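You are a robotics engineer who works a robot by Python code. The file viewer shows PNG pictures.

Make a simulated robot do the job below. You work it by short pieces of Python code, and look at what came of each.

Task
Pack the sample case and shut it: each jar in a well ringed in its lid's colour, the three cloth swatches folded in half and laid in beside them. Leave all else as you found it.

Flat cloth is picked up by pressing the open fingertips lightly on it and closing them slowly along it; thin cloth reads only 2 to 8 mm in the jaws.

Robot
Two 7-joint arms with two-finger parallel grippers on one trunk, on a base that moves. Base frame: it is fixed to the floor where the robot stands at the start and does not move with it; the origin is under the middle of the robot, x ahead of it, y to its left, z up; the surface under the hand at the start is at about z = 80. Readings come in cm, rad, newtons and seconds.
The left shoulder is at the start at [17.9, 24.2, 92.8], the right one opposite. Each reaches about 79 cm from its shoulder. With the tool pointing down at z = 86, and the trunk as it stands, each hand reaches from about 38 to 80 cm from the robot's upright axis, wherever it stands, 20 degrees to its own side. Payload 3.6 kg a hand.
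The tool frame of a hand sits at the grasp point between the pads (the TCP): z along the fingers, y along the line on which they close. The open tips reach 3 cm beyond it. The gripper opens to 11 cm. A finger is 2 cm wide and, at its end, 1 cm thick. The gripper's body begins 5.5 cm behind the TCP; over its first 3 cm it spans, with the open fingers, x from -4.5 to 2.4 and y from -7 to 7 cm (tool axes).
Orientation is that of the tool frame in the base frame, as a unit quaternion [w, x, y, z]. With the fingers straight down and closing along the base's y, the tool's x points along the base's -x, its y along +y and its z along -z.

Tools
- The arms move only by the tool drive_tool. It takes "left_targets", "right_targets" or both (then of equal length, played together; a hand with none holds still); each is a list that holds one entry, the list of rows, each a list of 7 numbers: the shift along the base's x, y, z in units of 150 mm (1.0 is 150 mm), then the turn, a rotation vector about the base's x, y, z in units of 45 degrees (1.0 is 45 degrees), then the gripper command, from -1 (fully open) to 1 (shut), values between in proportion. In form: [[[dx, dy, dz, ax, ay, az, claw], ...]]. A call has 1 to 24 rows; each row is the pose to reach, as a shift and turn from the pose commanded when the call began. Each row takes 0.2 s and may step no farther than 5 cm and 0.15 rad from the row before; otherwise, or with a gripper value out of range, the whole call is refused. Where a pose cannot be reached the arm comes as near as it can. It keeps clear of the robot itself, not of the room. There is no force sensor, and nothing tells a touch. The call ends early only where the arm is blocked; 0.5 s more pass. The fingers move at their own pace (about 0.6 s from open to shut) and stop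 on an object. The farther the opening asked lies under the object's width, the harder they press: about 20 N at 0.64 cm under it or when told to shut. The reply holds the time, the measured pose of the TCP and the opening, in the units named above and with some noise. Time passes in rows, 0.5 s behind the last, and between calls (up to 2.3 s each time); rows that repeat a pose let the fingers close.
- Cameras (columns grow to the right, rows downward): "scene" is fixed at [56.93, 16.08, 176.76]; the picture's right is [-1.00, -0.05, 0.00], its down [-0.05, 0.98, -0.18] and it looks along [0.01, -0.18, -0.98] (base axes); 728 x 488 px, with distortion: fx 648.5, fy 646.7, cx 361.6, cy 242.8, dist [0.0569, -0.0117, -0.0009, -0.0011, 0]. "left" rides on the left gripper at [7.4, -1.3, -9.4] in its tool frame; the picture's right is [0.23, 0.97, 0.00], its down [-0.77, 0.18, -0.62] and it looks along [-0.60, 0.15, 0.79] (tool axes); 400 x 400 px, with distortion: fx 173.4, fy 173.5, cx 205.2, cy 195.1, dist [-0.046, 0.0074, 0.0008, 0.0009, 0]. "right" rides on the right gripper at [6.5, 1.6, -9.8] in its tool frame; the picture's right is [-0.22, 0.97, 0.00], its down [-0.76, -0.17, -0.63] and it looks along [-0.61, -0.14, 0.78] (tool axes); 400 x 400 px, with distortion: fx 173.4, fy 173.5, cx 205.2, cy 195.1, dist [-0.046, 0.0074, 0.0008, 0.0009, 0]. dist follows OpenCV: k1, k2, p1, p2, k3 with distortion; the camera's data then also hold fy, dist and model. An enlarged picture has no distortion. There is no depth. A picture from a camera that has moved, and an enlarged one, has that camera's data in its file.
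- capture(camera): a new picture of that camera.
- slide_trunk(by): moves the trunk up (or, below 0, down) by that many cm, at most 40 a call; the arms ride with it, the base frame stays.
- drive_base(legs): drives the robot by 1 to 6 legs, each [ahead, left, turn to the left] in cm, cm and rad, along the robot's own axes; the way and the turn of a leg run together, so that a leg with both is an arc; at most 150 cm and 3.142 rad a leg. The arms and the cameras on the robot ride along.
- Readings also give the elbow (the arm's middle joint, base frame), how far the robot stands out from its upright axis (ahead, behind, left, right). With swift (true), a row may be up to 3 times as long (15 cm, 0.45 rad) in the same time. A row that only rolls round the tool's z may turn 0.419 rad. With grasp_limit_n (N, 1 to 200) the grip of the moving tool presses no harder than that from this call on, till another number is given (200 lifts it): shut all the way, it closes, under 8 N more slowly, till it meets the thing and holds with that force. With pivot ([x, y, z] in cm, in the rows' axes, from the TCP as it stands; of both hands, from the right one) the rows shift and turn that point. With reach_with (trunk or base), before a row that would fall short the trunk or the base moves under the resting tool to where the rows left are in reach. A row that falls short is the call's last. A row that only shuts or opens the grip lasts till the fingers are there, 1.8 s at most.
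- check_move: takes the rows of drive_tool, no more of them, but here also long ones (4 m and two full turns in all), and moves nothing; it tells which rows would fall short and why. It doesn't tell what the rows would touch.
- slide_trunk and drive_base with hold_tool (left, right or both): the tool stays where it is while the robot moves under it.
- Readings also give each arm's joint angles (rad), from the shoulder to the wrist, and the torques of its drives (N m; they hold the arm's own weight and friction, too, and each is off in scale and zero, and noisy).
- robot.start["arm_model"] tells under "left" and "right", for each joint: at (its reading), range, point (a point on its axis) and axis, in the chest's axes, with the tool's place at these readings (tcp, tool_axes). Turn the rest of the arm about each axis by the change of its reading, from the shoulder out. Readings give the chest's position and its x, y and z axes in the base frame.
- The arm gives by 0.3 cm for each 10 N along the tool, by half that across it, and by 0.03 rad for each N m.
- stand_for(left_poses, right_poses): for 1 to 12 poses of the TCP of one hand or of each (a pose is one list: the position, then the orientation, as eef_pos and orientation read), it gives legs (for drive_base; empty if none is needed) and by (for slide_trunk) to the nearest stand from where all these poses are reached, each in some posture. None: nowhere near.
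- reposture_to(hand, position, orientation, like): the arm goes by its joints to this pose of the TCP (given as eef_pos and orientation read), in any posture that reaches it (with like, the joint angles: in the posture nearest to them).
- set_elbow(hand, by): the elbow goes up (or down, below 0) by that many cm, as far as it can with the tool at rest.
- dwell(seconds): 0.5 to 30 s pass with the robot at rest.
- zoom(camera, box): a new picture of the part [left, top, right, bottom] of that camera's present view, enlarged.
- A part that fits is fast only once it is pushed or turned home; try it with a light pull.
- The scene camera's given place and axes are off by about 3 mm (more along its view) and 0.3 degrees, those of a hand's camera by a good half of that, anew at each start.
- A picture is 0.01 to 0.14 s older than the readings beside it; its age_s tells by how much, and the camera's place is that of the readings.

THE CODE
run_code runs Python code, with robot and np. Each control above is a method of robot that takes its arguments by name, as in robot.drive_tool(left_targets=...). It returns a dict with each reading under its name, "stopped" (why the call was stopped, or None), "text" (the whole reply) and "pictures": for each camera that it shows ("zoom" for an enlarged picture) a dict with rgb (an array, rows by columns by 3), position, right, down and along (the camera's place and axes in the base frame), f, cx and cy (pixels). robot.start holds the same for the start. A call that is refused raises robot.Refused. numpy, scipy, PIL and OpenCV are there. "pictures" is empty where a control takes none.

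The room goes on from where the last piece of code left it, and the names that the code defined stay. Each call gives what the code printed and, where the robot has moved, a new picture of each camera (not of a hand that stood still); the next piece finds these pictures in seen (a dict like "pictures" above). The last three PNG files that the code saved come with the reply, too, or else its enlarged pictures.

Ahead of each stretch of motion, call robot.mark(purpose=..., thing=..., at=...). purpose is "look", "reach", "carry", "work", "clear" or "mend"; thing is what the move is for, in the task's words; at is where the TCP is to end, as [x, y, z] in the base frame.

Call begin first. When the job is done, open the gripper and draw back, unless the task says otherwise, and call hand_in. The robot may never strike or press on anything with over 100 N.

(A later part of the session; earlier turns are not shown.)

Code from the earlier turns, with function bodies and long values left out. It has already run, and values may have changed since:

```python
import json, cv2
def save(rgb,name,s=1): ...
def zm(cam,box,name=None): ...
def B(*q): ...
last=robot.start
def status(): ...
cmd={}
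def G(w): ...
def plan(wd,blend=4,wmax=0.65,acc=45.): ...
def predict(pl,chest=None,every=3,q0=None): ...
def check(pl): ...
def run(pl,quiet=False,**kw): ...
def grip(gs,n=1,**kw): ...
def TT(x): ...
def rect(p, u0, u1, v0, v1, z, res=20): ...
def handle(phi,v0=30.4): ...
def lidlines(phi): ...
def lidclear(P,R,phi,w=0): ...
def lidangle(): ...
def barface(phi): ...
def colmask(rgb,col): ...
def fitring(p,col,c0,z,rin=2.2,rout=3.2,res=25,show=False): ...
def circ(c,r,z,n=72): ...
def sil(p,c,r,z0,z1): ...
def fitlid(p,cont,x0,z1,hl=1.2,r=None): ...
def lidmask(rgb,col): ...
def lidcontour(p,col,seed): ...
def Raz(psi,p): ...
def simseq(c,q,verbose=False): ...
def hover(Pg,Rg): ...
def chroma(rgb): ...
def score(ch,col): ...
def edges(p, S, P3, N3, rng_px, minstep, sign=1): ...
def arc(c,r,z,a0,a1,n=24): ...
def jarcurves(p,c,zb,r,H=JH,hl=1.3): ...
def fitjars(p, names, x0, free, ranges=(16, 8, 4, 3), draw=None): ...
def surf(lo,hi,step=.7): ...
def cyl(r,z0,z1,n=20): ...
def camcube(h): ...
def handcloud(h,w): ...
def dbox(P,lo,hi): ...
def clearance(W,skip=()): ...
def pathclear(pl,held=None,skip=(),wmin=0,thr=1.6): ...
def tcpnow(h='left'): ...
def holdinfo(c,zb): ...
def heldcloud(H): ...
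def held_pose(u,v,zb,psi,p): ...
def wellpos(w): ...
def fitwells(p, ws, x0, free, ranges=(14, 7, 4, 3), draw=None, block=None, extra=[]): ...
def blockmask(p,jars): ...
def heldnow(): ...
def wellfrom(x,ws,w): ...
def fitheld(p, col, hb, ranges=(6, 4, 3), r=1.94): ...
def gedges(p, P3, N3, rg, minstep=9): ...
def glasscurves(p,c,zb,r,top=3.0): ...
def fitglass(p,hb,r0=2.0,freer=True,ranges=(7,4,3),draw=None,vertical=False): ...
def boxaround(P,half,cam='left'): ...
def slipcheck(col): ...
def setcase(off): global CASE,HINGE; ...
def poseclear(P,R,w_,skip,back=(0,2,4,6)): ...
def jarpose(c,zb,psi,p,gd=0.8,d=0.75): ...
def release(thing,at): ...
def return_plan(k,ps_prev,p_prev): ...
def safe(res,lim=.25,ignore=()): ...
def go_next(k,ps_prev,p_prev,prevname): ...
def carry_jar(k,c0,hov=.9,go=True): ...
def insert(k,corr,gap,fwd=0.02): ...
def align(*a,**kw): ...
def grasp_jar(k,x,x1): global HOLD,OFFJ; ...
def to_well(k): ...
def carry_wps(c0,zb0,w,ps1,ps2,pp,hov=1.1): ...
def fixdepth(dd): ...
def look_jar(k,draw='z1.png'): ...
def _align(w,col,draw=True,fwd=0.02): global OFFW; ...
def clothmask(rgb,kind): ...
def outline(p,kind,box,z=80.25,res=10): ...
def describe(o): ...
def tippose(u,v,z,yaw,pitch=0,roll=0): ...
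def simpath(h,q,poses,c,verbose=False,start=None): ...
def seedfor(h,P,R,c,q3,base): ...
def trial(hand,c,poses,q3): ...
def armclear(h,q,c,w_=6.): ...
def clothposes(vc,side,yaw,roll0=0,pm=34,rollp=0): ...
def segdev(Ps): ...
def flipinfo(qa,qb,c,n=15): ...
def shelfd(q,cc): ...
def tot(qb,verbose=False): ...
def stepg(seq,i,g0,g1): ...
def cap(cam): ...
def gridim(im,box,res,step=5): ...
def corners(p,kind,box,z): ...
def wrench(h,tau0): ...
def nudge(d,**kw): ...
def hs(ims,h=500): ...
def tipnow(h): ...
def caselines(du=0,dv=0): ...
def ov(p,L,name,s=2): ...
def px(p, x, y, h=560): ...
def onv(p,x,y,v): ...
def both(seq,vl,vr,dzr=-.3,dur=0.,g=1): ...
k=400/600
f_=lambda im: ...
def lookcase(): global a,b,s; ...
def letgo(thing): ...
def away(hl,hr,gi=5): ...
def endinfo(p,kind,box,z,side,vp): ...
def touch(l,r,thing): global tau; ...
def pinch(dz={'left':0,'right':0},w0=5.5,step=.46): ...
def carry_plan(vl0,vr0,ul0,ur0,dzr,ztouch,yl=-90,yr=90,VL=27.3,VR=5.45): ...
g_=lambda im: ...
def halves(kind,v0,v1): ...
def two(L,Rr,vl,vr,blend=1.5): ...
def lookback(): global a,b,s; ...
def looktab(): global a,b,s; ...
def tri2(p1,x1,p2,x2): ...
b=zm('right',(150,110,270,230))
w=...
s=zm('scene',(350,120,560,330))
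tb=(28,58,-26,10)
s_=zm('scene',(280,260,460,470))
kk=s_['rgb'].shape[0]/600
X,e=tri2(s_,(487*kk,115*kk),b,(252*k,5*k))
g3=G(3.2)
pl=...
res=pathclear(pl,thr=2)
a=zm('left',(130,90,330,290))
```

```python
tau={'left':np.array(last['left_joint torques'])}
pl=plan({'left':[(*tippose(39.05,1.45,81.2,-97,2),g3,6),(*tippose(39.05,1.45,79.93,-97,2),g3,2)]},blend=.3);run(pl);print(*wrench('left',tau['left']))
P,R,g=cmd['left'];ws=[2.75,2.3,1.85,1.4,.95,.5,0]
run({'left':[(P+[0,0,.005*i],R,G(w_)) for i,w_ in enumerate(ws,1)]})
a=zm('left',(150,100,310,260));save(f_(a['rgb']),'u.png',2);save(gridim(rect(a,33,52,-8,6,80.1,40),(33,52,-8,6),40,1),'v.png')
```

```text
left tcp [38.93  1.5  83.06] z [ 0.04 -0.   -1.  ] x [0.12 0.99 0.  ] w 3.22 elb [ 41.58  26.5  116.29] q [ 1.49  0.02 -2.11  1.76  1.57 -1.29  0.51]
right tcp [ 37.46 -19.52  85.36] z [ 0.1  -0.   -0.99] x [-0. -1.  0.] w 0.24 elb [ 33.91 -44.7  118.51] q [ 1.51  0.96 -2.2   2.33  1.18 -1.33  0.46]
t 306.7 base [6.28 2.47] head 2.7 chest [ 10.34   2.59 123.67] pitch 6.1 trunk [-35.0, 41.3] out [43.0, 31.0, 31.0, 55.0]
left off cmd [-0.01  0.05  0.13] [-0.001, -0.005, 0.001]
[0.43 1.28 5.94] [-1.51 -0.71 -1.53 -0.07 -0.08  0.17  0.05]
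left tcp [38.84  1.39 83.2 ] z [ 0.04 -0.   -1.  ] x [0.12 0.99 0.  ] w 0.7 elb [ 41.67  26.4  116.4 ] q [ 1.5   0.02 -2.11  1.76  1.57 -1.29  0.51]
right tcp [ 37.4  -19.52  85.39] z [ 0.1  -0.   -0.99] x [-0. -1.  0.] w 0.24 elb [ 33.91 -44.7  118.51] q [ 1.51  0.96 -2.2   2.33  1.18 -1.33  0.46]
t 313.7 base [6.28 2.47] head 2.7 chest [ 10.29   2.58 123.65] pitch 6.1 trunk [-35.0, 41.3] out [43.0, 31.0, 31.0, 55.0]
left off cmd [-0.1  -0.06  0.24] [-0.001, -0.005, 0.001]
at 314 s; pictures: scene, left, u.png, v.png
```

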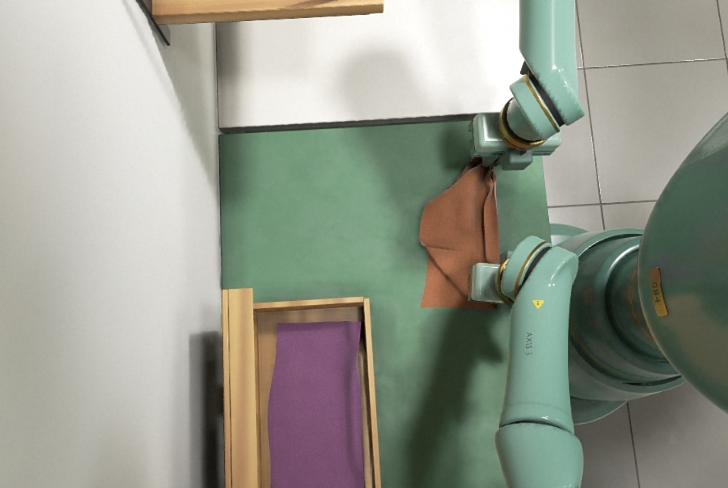

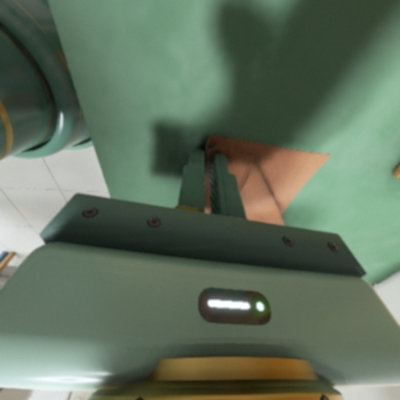

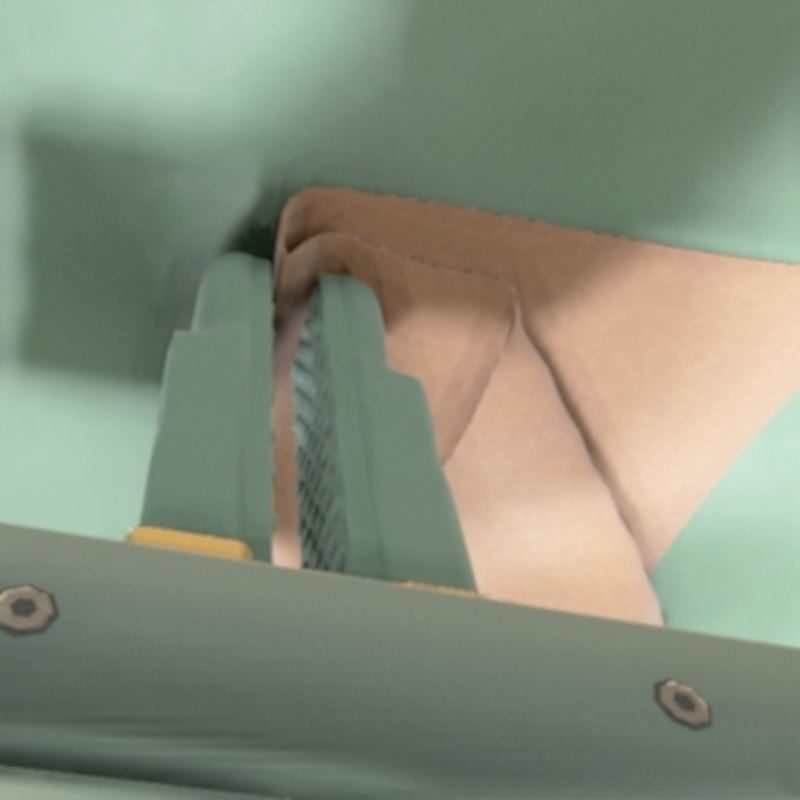

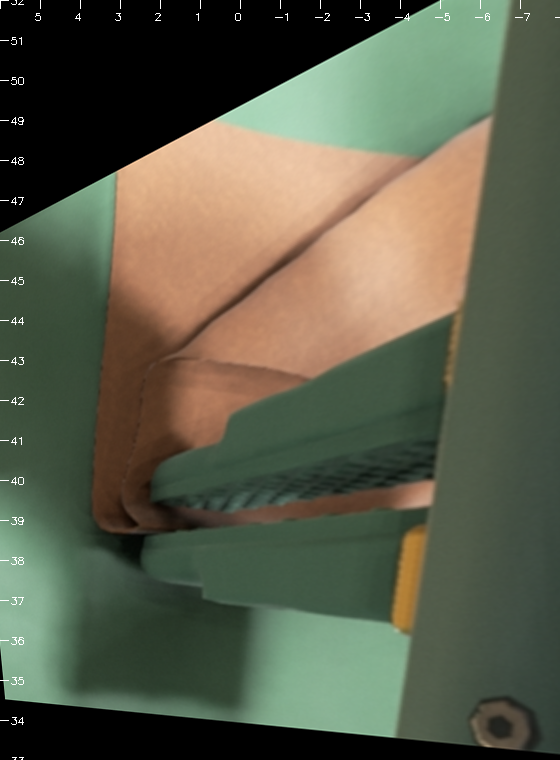

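```python
robot.mark(purpose='carry',thing='red-brown cloth swatch, folded, into the case',at=[float(x) for x in tippose(62,6,84,90,22)[0]])
pl=plan({'left':[(*tippose(39.1,1.5,83,-96,2),1,3)],'right':[(*tippose(38.0,-19.5,83,88,5),1,3)]});run(pl)
a=zm('left',(150,90,310,250));save(f_(a['rgb']),'u.png',2)
```

```text
left tcp [38.97  1.54 85.94] z [ 0.04  0.   -1.  ] x [0.1  0.99 0.  ] w 0.22 elb [ 42.03  26.85 118.51] q [ 1.56  0.03 -2.08  1.82  1.64 -1.32  0.55]
right tcp [ 37.73 -19.54  86.07] z [ 0.08 -0.   -1.  ] x [-0.03 -1.    0.  ] w 0.24 elb [ 33.9  -44.8  119.01] q [ 1.54  0.96 -2.19  2.33  1.24 -1.33  0.46]
t 315.3 base [6.28 2.47] head 2.7 chest [ 10.36   2.6  123.64] pitch 6.1 trunk [-35.0, 41.3] out [43.0, 31.0, 31.0, 56.0]
left off cmd [-0.03  0.04 -0.06] [0.001, -0.003, 0.0]
right off cmd [-0.01 -0.04  0.08] [-0.004, 0.002, 0.004]
at 315 s; pictures: scene, right, left, u.png
```

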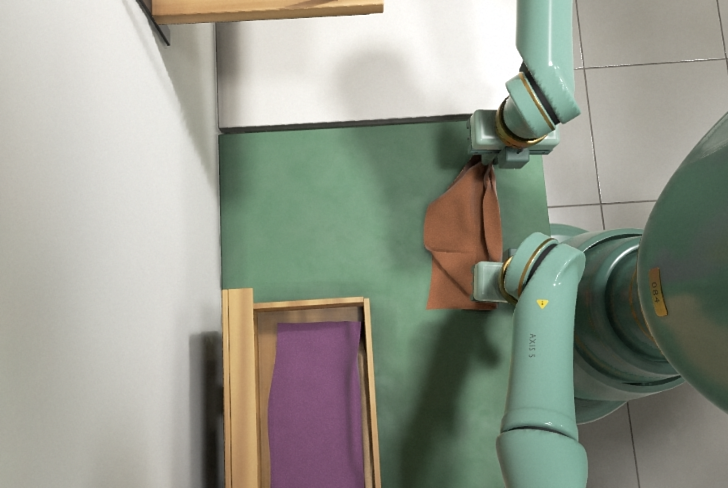

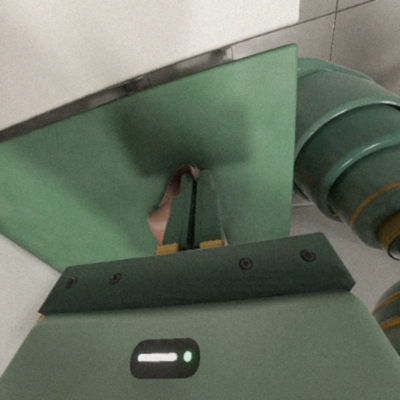

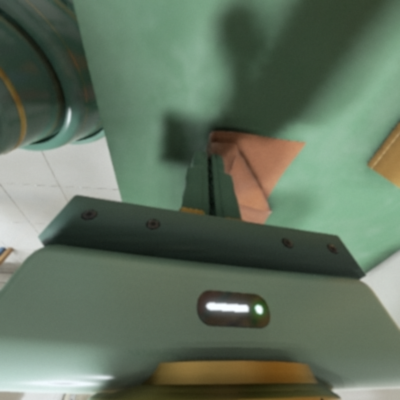

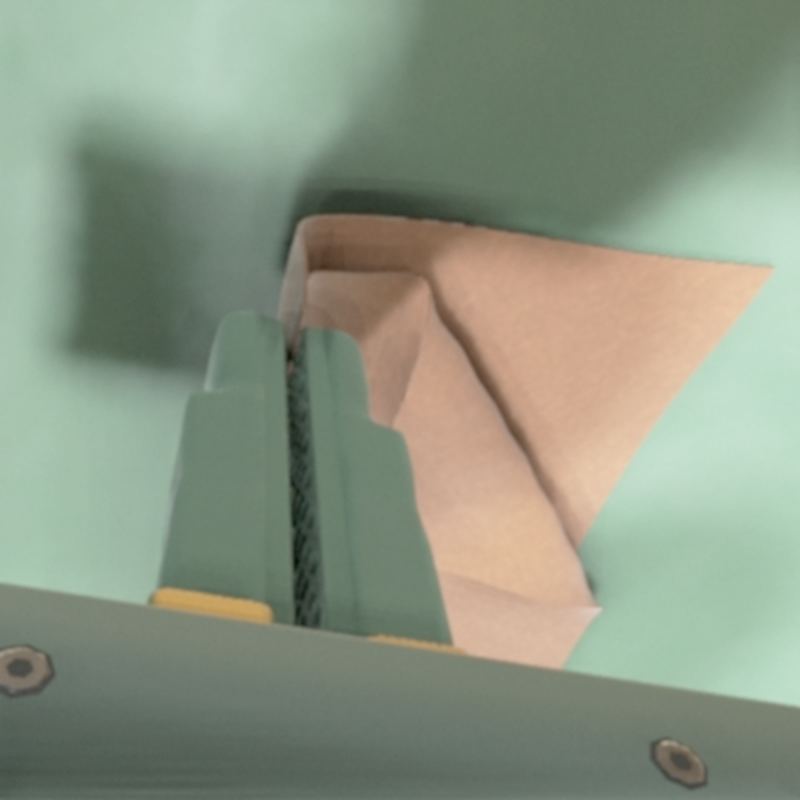

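```python
pl=plan({'left':[(*tippose(40.5,2.2,93,-92,4),1,8),(*tippose(44,12,97.5,-90,10),1,14),(*tippose(47,26,98,-90,14),1,14)],
         'right':[(*tippose(40.1,-18.9,91.6,89,5),1,8),(*tippose(44,-9.15,95.7,90,10),1,14),(*tippose(47,4.85,96.2,90,14),1,14)]},blend=3)
predict(pl);print([round(float(np.linalg.norm((a_[0]+3*a_[1][:,2])-(b_[0]+3*b_[1][:,2]))),2) for a_,b_ in zip(pl['left'],pl['right'])])
run(pl)
a=zm('left',(120,70,260,230));b=zm('right',(150,80,290,240));s=zm('scene',(400,300,540,488))
save(hs([f_(a['rgb']),f_(b['rgb'])],650),'u.png');save(s['rgb'],'v.png')
```

```text
left 17 rows; elbow vmax 51.2, min margin 0.25, max err 0.01 end q [ 1.96  0.92 -2.06  2.26  1.7  -1.42  0.17] elb [ 30.31  51.17 128.03]
right 17 rows; elbow vmax -22.2, min margin 0.11, max err 0.01 end q [ 1.84  0.16 -1.92  1.93  1.81 -1.51  0.73] elb [ 44.5  -22.17 127.54]
[21.03, 21.05, 21.06, 21.08, 21.09, 21.09, 21.16, 21.17, 21.19, 21.21, 21.22, 21.23, 21.23, 21.23, 21.23, 21.23, 21.23]
left tcp [ 46.29  26.   100.82] z [ 0.24  0.   -0.97] x [0. 1. 0.] w 0.22 elb [ 30.34  51.15 128.18] q [ 1.97  0.92 -2.06  2.26  1.7  -1.42  0.17]
right tcp [46.28  4.79 99.17] z [ 0.23  0.   -0.97] x [-0. -1. -0.] w 0.24 elb [ 44.57 -22.31 127.49] q [ 1.84  0.16 -1.92  1.93  1.81 -1.52  0.73]
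t 319.2 base [6.28 2.47] head 2.7 chest [ 10.37   2.6  123.64] pitch 6.1 trunk [-35.0, 41.3] out [45.0, 31.0, 54.0, 33.0]
left off cmd [ 0.02  0.   -0.09] [0.001, 0.003, -0.002]
right off cmd [ 0.01 -0.06  0.06] [0.002, 0.008, -0.003]
at 319 s; pictures: scene, right, left, u.png, v.png
```

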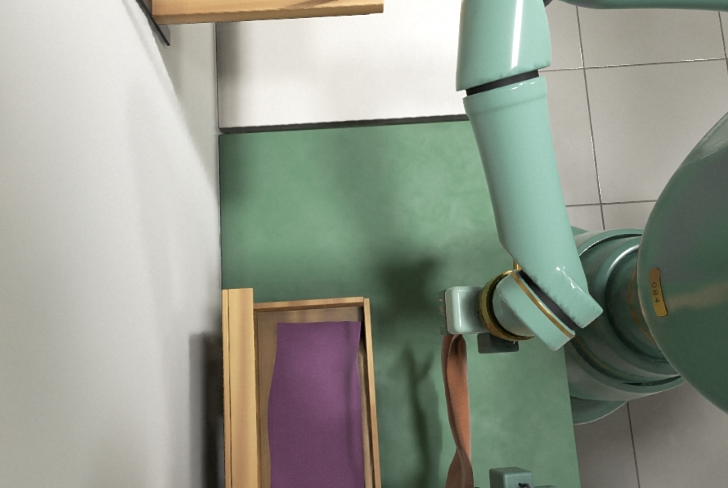

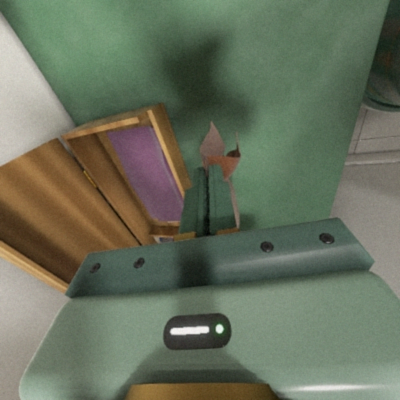

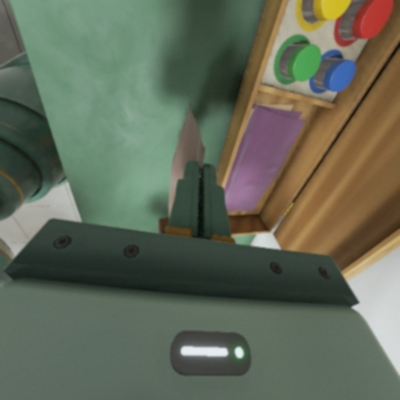

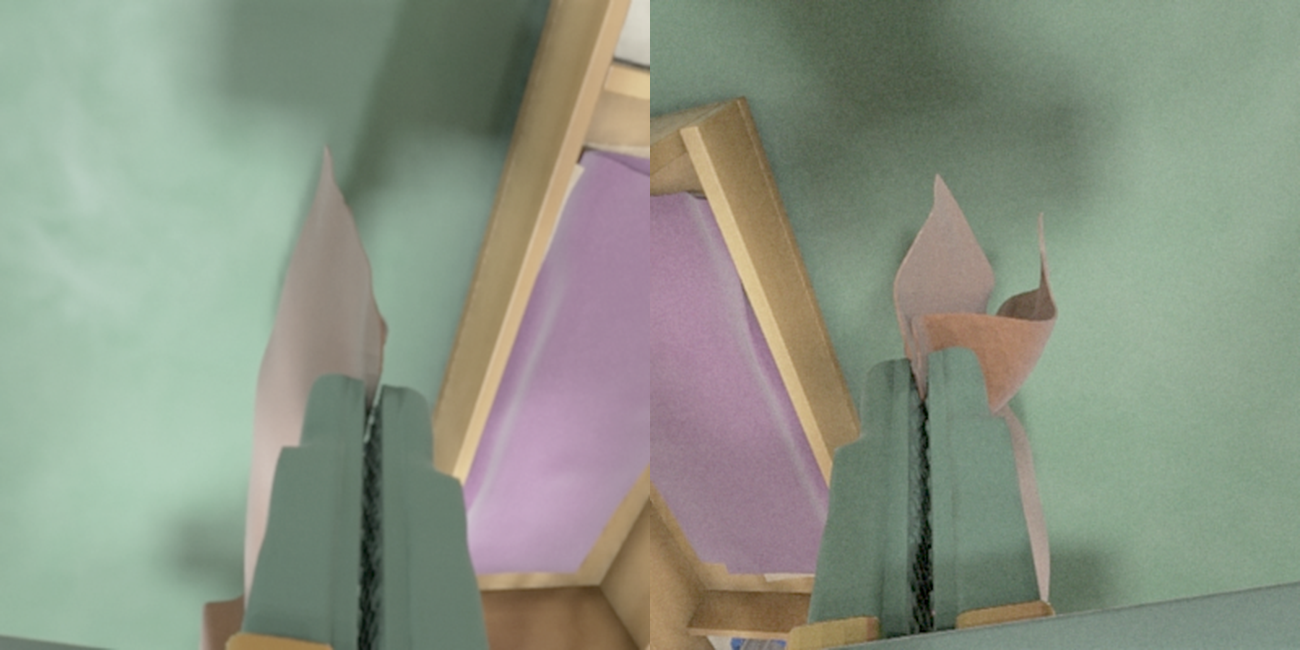

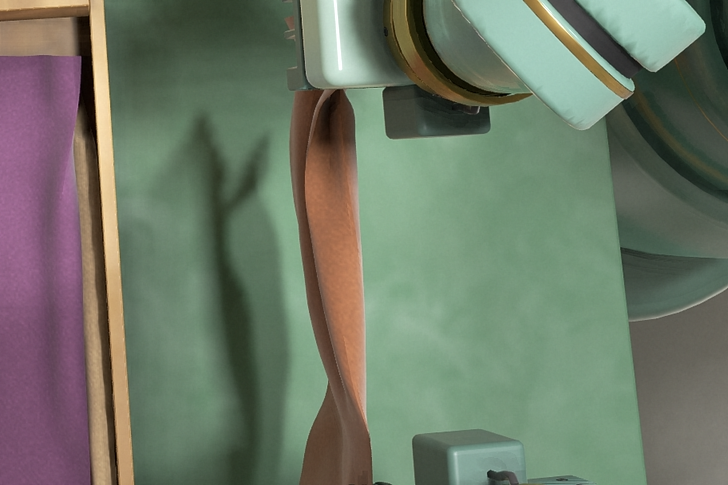

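```python
vl,vr=27.35,6.2
L=[(55,98.3,25,14),(65.5,97.6,41,13),(70.6,94.2,47,8),(70.5,92.5,47,5),(69.9,90.8,46,4)]
Rr=[(55,96.2,25,14),(65.8,95.4,41,13),(71.1,91.9,47,8),(71.1,90.2,47,5),(70.9,88.5,46,4)]
pl=two(L,Rr,vl,vr,2.);predict(pl);res=pathclear(pl,thr=2.2);safe(res,1.)
run(pl);lookback()
```

```text
left 16 rows; elbow vmax 51.1, min margin 0.27, max err 0.02 end q [ 1.55  0.68 -1.95  1.58  0.77 -0.92  0.14] elb [ 35.77  45.67 119.01]
right 16 rows; elbow vmax -16.8, min margin 0.38, max err 0.02 end q [ 1.53 -0.02 -2.05  1.14  1.01 -1.17  0.49] elb [ 43.85 -16.76 117.39]
near: l.body-lid 2.1@11, r.fin-lid 2.1@12
left tcp [67.76 27.39 92.83] z [ 0.72 -0.   -0.69] x [ 0.  1. -0.] w 0.19 elb [ 35.59  45.76 118.71] q [ 1.53  0.69 -1.92  1.58  0.77 -0.92  0.13]
right tcp [68.75  6.21 90.6 ] z [ 0.72 -0.   -0.69] x [-0. -1. -0.] w 0.24 elb [ 43.85 -16.79 117.5 ] q [ 1.53 -0.02 -2.06  1.14  1.01 -1.17  0.5 ]
t 323.6 base [6.28 2.47] head 2.7 chest [ 10.37   2.63 123.68] pitch 6.1 trunk [-35.0, 41.3] out [65.0, 31.0, 49.0, 30.0]
left off cmd [ 0.02  0.04 -0.05] [-0.0, -0.002, -0.001]
right off cmd [0.01 0.01 0.02] [0.001, -0.0, -0.002]
at 324 s; pictures: scene, right, left, u.png, v.png
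```

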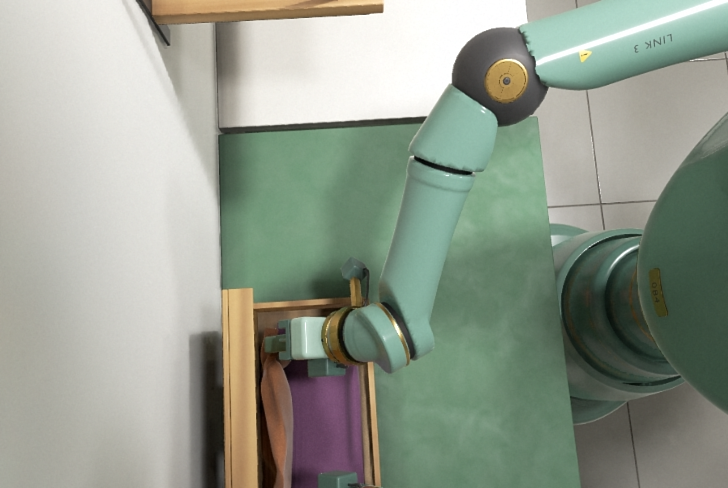

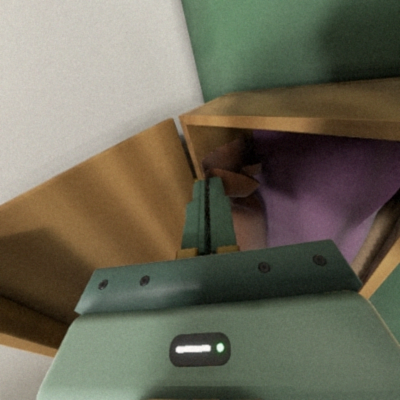

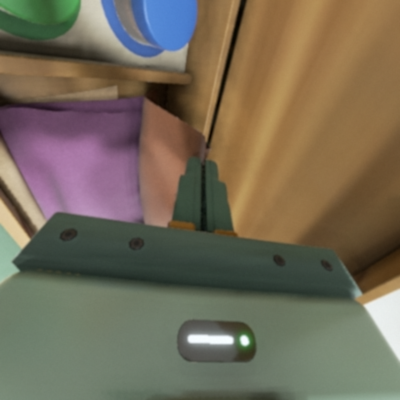

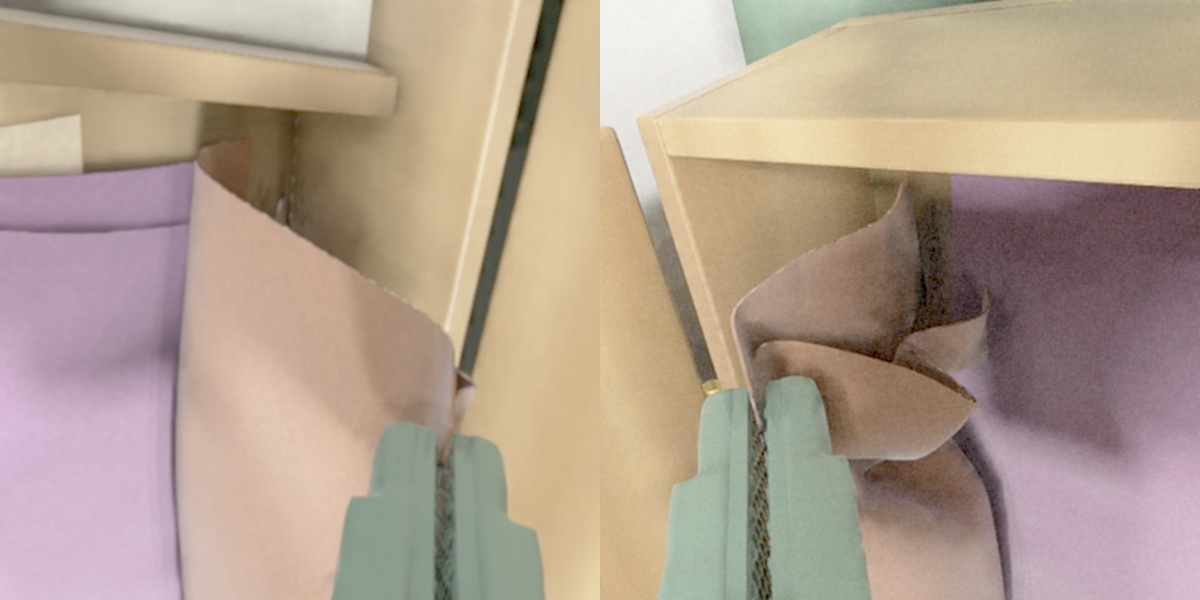

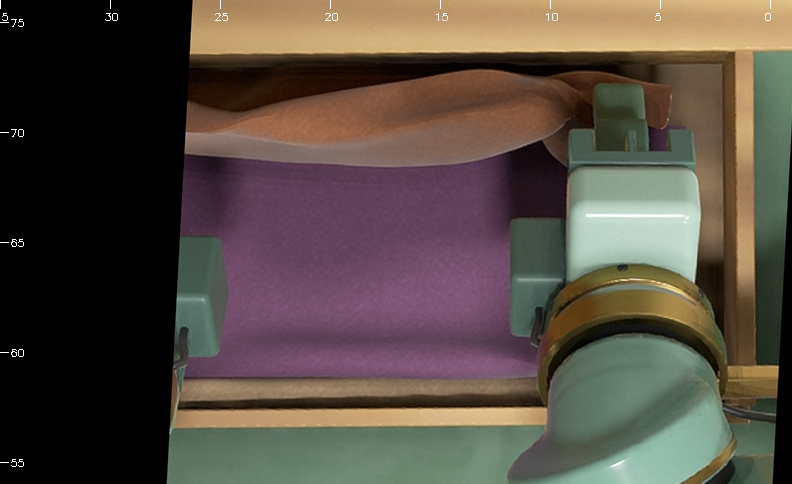

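```python
pl=two([(67.2,88.8,41,5),(64.3,86.5,31,5),(61.7,84.7,20,4)],[(68.6,87.1,42,5),(66.2,85.7,34,5),(63.8,84.7,26,4)],vl,vr)
res=pathclear(pl,thr=1.6,wmin=1.2);safe(res,.5)
run(pl);lookcase()
```

```text
near: 
left tcp [60.62 27.38 87.43] z [ 0.34 -0.   -0.94] x [-0.  1. -0.] w 0.19 elb [ 36.43  45.06 120.  ] q [ 1.6   0.65 -2.05  1.57  1.41 -1.   -0.19]
right tcp [62.47  6.21 87.45] z [ 0.43  0.   -0.9 ] x [-0. -1. -0.] w 0.24 elb [ 43.93 -17.8  117.3 ] q [ 1.52  0.02 -2.    1.21  1.4  -1.22  0.29]
t 326.3 base [6.28 2.47] head 2.7 chest [ 10.38   2.64 123.59] pitch 6.2 trunk [-35.0, 41.3] out [59.0, 31.0, 49.0, 30.0]
left off cmd [-0.05  0.03 -0.09] [-0.002, 0.002, 0.0]
right off cmd [-0.02  0.01  0.05] [0.002, 0.005, -0.004]
at 326 s; pictures: scene, right, left, u.png, v.png
```

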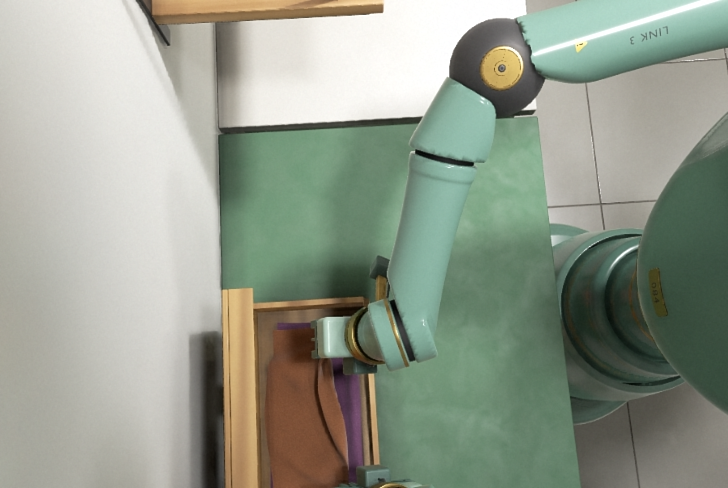

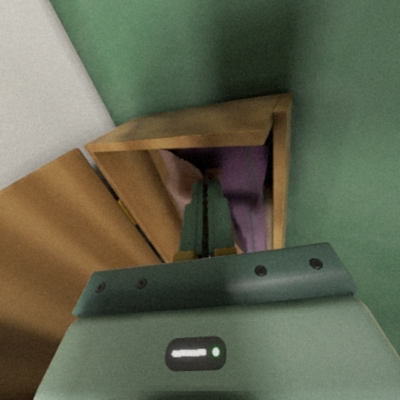

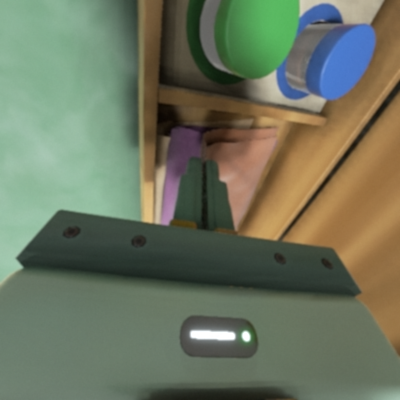

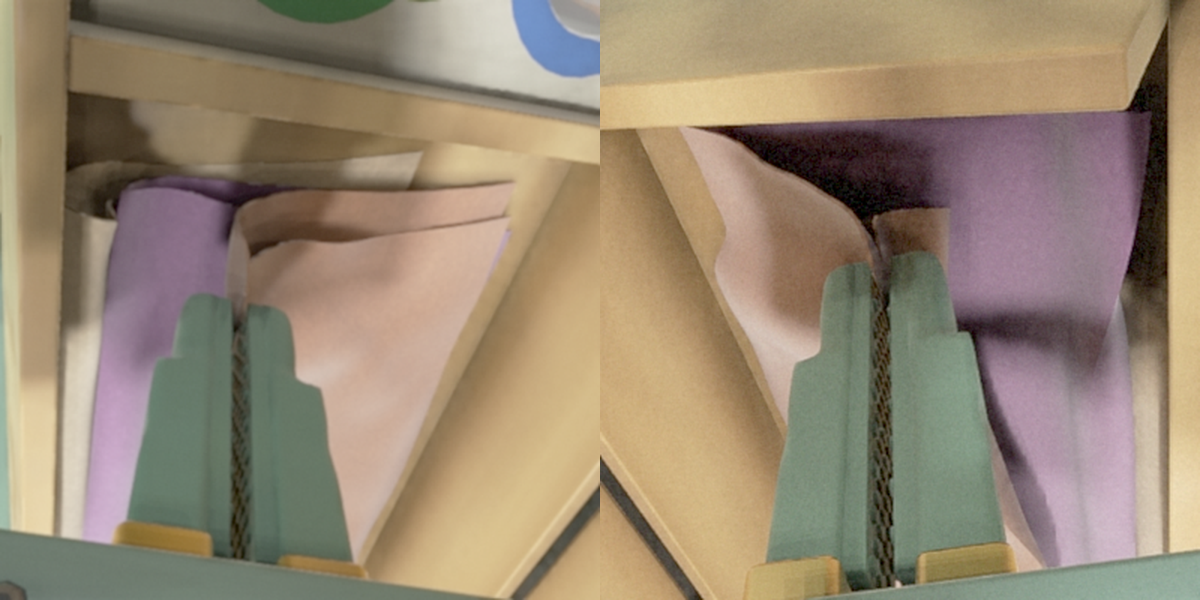

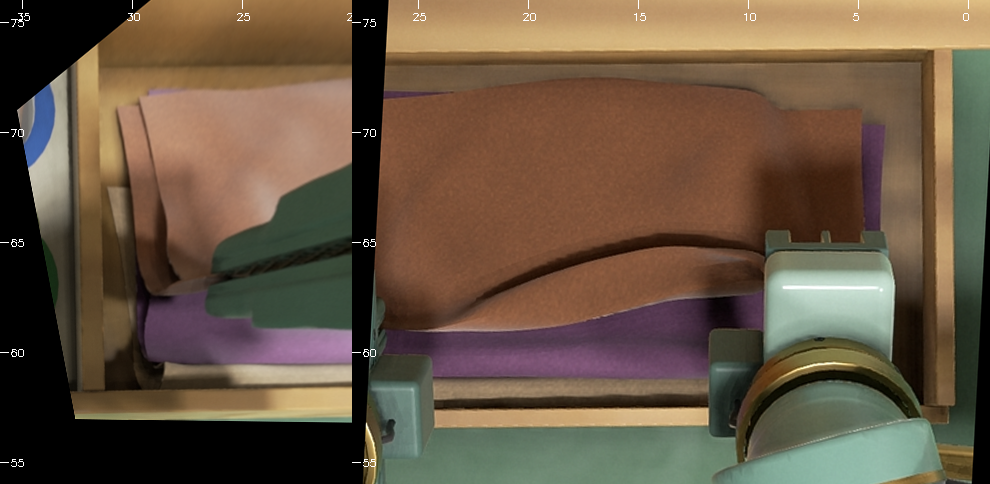

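```python
b2=zm('right',(150,130,240,220));s2=zm('scene',(255,310,345,400))
h_=lambda im:np.clip((im/255.)**.35*300-30,0,255).astype(np.uint8)
bs=np.mean([zm('right',(150,130,240,220))['rgb'] for _ in range(1)],0)
save(hs([h_(cv2.GaussianBlur(b2['rgb'],(0,0),1.2)),f_(s2['rgb'])],700),'u.png')
```

```text
at 326 s; pictures: u.png
```

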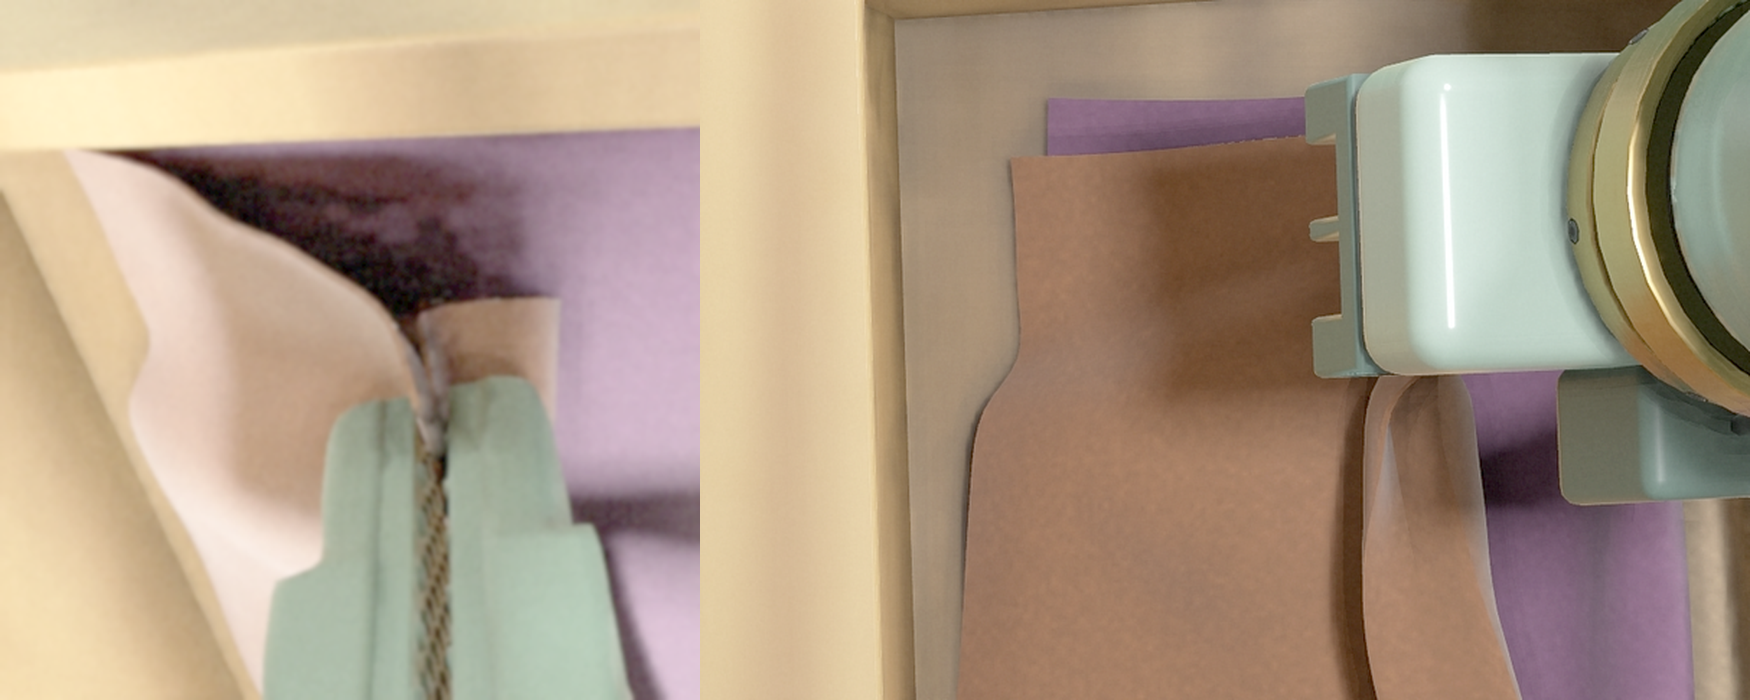

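```python
L=[(65.6,89,33,8),(66.3,94.5,36,11),(62,98.3,30,13),(52,98,8,14),(40.5,95.5,-14,13),(38.5,92.2,-17,8),(43,87.6,-12,7),(47.8,83.2,-6,5)]
Rr=[(66.2,87.5,35,8),(66.3,92.3,36,11),(62,96.2,30,13),(52,95.9,8,14),(40.5,93.3,-14,13),(38.3,89.9,-17,8),(42.2,86.1,-12,7),(46.0,82.6,-6,5)]
pl=two(L,Rr,vl,vr,2.);predict(pl);res=pathclear(pl,thr=2);safe(res,.6);print(check(pl))
d=[np.linalg.norm((a_[0]+3*a_[1][:,2])-(b_[0]+3*b_[1][:,2])) for a_,b_ in zip(pl['left'],pl['right'])];print(min(d),max(d))
```

```text
left 29 rows; elbow vmax 49.9, min margin 0.39, max err 0.02 end q [ 1.64  0.71 -2.12  1.75  1.87 -1.25 -0.24] elb [ 35.31  46.64 120.81]
right 29 rows; elbow vmax -17.8, min margin 0.42, max err 0.02 end q [ 1.48  0.09 -1.95  1.48  1.91 -1.39  0.29] elb [ 43.95 -19.88 116.27]
near: 
check: every row is in reach
True
21.199144401432502 21.273058397461412
at 326 s; pictures: scene
```

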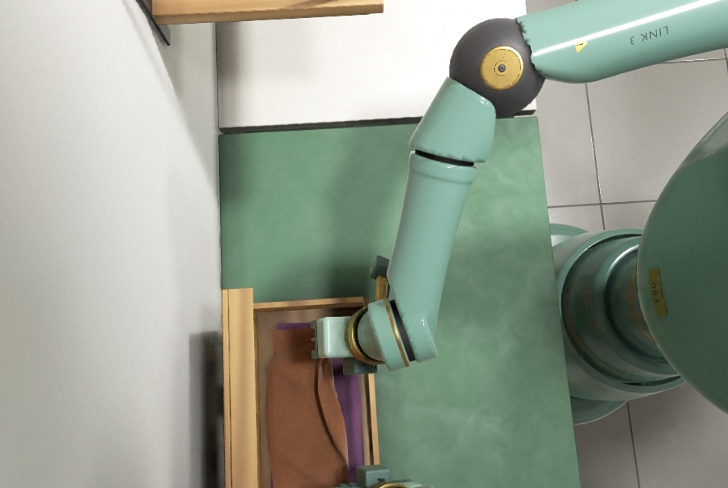

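```python
robot.mark(purpose='mend',thing='red-brown cloth swatch: smooth the pleated corner and grip it cleanly',at=[float(x) for x in pl['right'][-1][0]])
run(pl)
def looktab(u0=32,u1=55):
    global a,b,s
    a=zm('left',(60,70,260,270));b=zm('right',(160,80,360,280));s=zm('scene',(380,295,560,488))
    save(hs([f_(a['rgb']),f_(b['rgb'])],600),'u.png')
    save(np.hstack([gridim(rect(a,u0,u1,20,35,80.1,22),(u0,u1,20,35),22),gridim(rect(s,u0,u1,0,28,80.4,22),(u0,u1,0,28),22),gridim(rect(b,u0,u1,-1,14,79.9,22),(u0,u1,-1,14),22)]),'v.png')
looktab()
```

```text
left tcp [48.1  27.36 86.06] z [-0.1  -0.   -0.99] x [ 0.  1. -0.] w 0.22 elb [ 35.19  46.6  120.81] q [ 1.63  0.72 -2.12  1.74  1.87 -1.25 -0.25]
right tcp [46.27  6.18 85.57] z [-0.1   0.   -0.99] x [-0. -1.  0.] w 0.24 elb [ 43.81 -20.01 116.09] q [ 1.47  0.09 -1.94  1.48  1.9  -1.4   0.3 ]
t 332.9 base [6.28 2.47] head 2.7 chest [ 10.33   2.64 123.72] pitch 6.1 trunk [-35.0, 41.3] out [50.0, 31.0, 50.0, 31.0]
left off cmd [-0.02  0.01 -0.12] [-0.002, -0.001, -0.002]
right off cmd [-0.05 -0.02 -0.01] [-0.0, 0.0, -0.004]
at 333 s; pictures: scene, right, left, u.png, v.png
```

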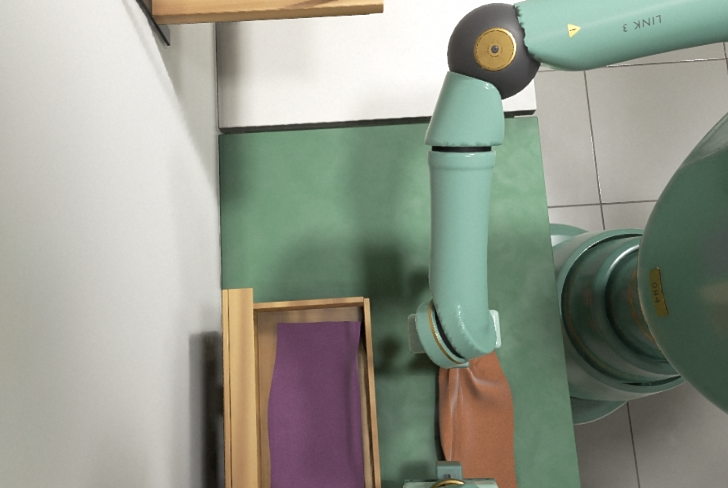

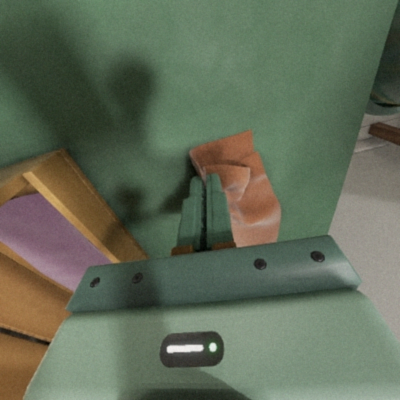

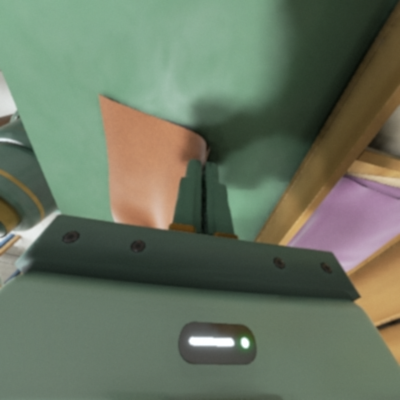

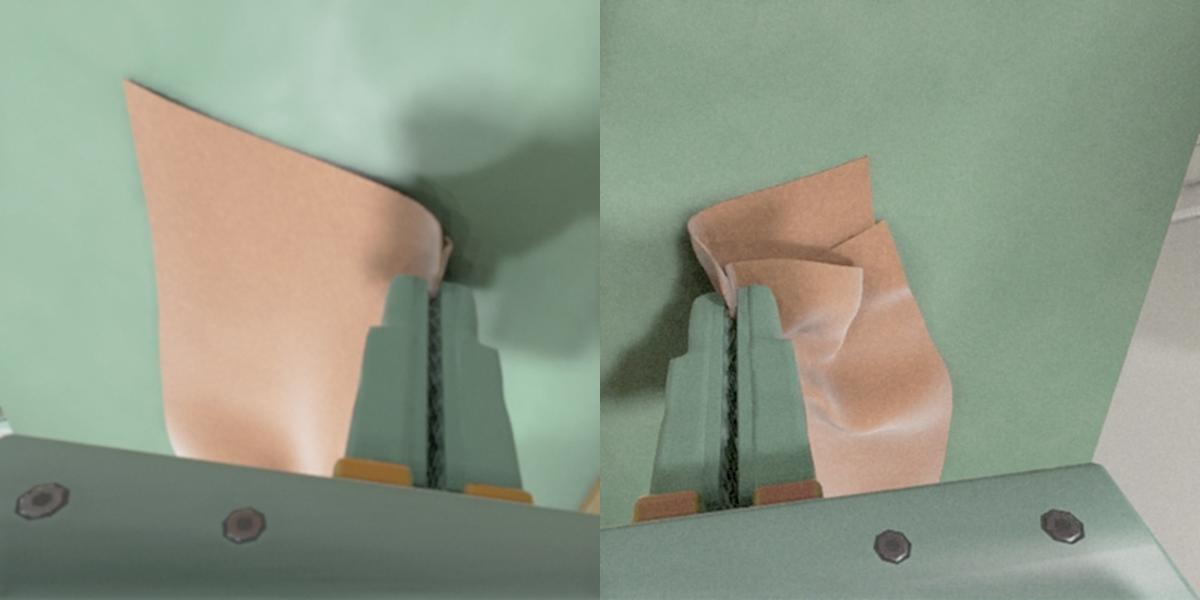

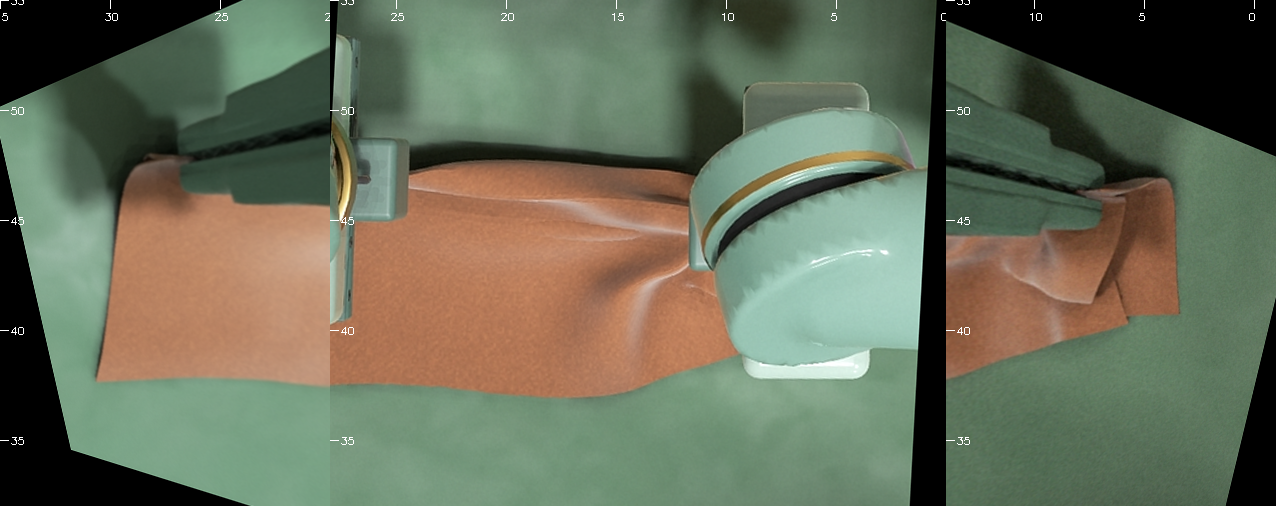

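```python
P,R,g=cmd['right'];g4=G(4.0)
run({'right':[(P+B(.5,0,0),R,G(1.2)),(P+B(1.2,0,0),R,G(2.6)),(P+B(1.9,0,0.05),R,g4)]},quiet=True)
pl=plan({'right':[(*tippose(50.0,vr,83.2,90,-4),g4,3),(*tippose(50.3,vr,86,90,-2),g4,4)]},blend=1.)
res=pathclear(pl,thr=2);safe(res,.6);run(pl);looktab()
```

```text
near: 
left tcp [48.11 27.35 86.08] z [-0.1  -0.   -0.99] x [ 0.  1. -0.] w 0.22 elb [ 35.19  46.6  120.81] q [ 1.63  0.72 -2.12  1.75  1.87 -1.25 -0.25]
right tcp [50.31  6.2  89.04] z [-0.04 -0.   -1.  ] x [-0. -1.  0.] w 4.03 elb [ 44.41 -19.98 118.71] q [ 1.55  0.09 -1.92  1.44  1.94 -1.43  0.26]
t 336.0 base [6.28 2.47] head 2.7 chest [ 10.37   2.61 123.67] pitch 6.1 trunk [-35.0, 41.3] out [50.0, 31.0, 50.0, 31.0]
right off cmd [-0.09 -0.    0.04] [-0.002, 0.0, -0.004]
at 336 s; pictures: scene, right, u.png, v.png
```

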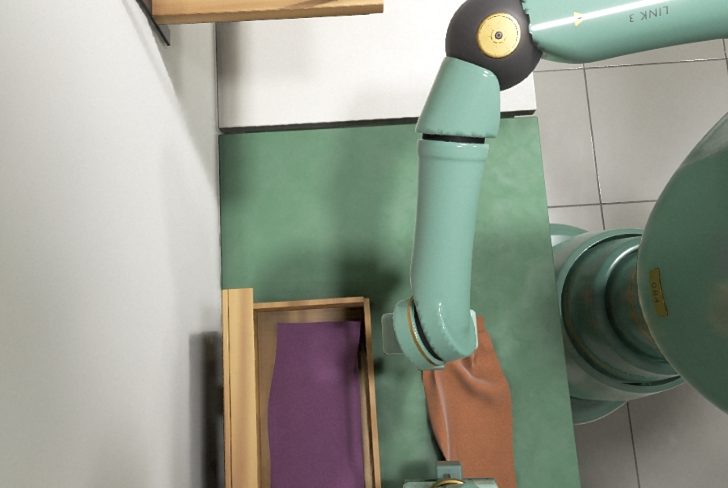

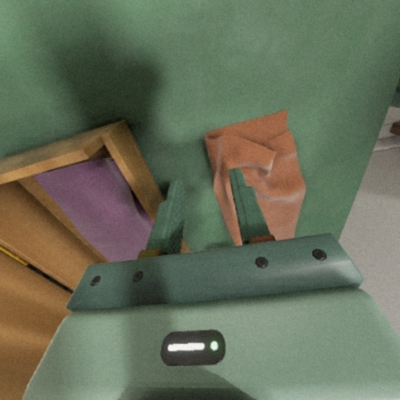

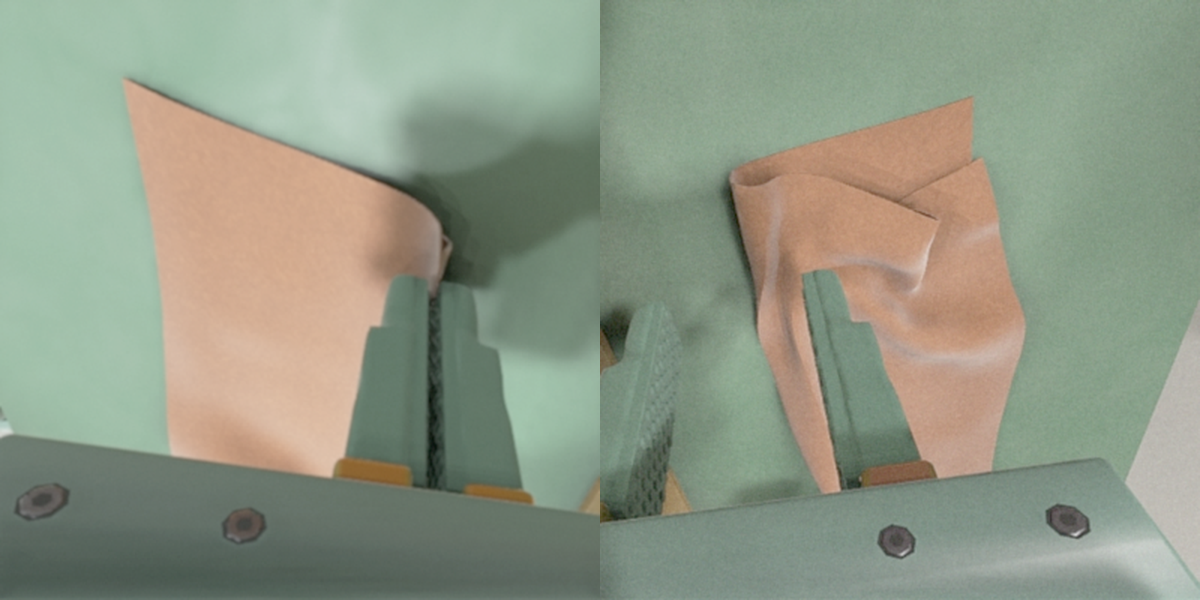

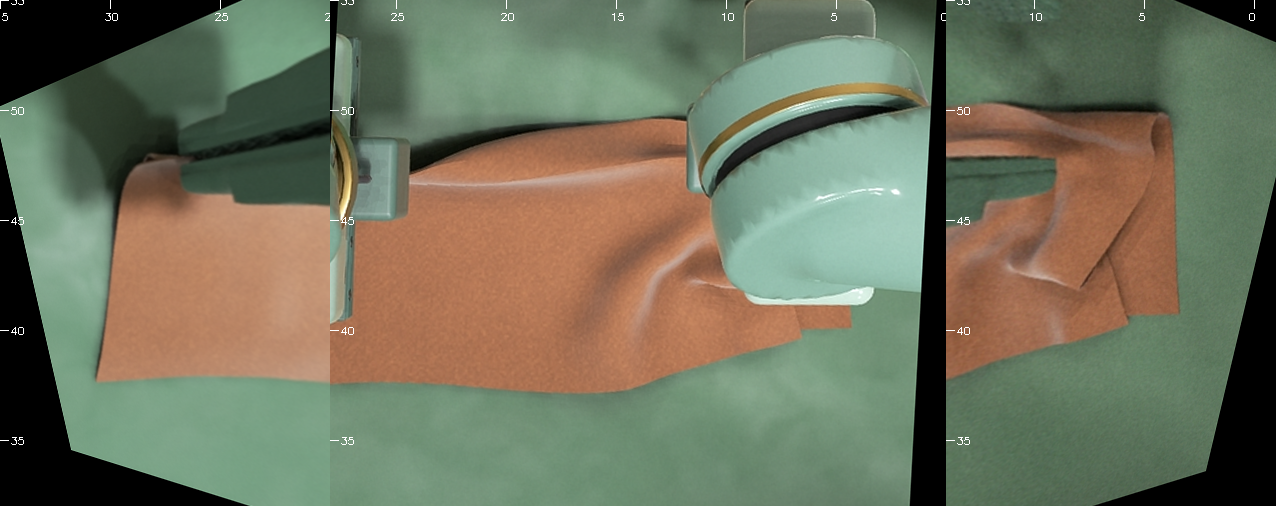

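```python
pl=plan({'right':[(*tippose(39.2,7.3,85,103,0),g4,12),(*tippose(38.65,7.35,81,105,0),g4,6),(*tippose(38.65,7.35,79.64,105,0),g4,2)]},blend=1.5)
predict(pl);run(pl)
b=zm('right',(80,100,280,300));save(gridim(rect(b,32,53,0,16,79.9,32),(32,53,0,16),32,1),'v.png')
```

```text
right 13 rows; elbow vmax -18.1, min margin 0.42, max err 0.01 end q [ 1.43  0.02 -2.05  1.7   1.62 -1.34  0.4 ] elb [ 43.34 -18.08 114.65]
left tcp [48.1  27.38 86.15] z [-0.1  -0.   -0.99] x [ 0.  1. -0.] w 0.22 elb [ 35.21  46.71 120.79] q [ 1.63  0.72 -2.12  1.75  1.87 -1.25 -0.25]
right tcp [38.63  7.36 82.86] z [-0. -0. -1.] x [ 0.26 -0.97 -0.  ] w 4.01 elb [ 43.32 -18.14 114.69] q [ 1.44  0.02 -2.05  1.7   1.62 -1.35  0.41]
t 338.9 base [6.28 2.47] head 2.7 chest [ 10.32   2.59 123.68] pitch 6.1 trunk [-35.0, 41.3] out [50.0, 31.0, 50.0, 31.0]
right off cmd [-0.02  0.01  0.22] [-0.001, 0.003, -0.004]
at 339 s; pictures: scene, right, v.png
```

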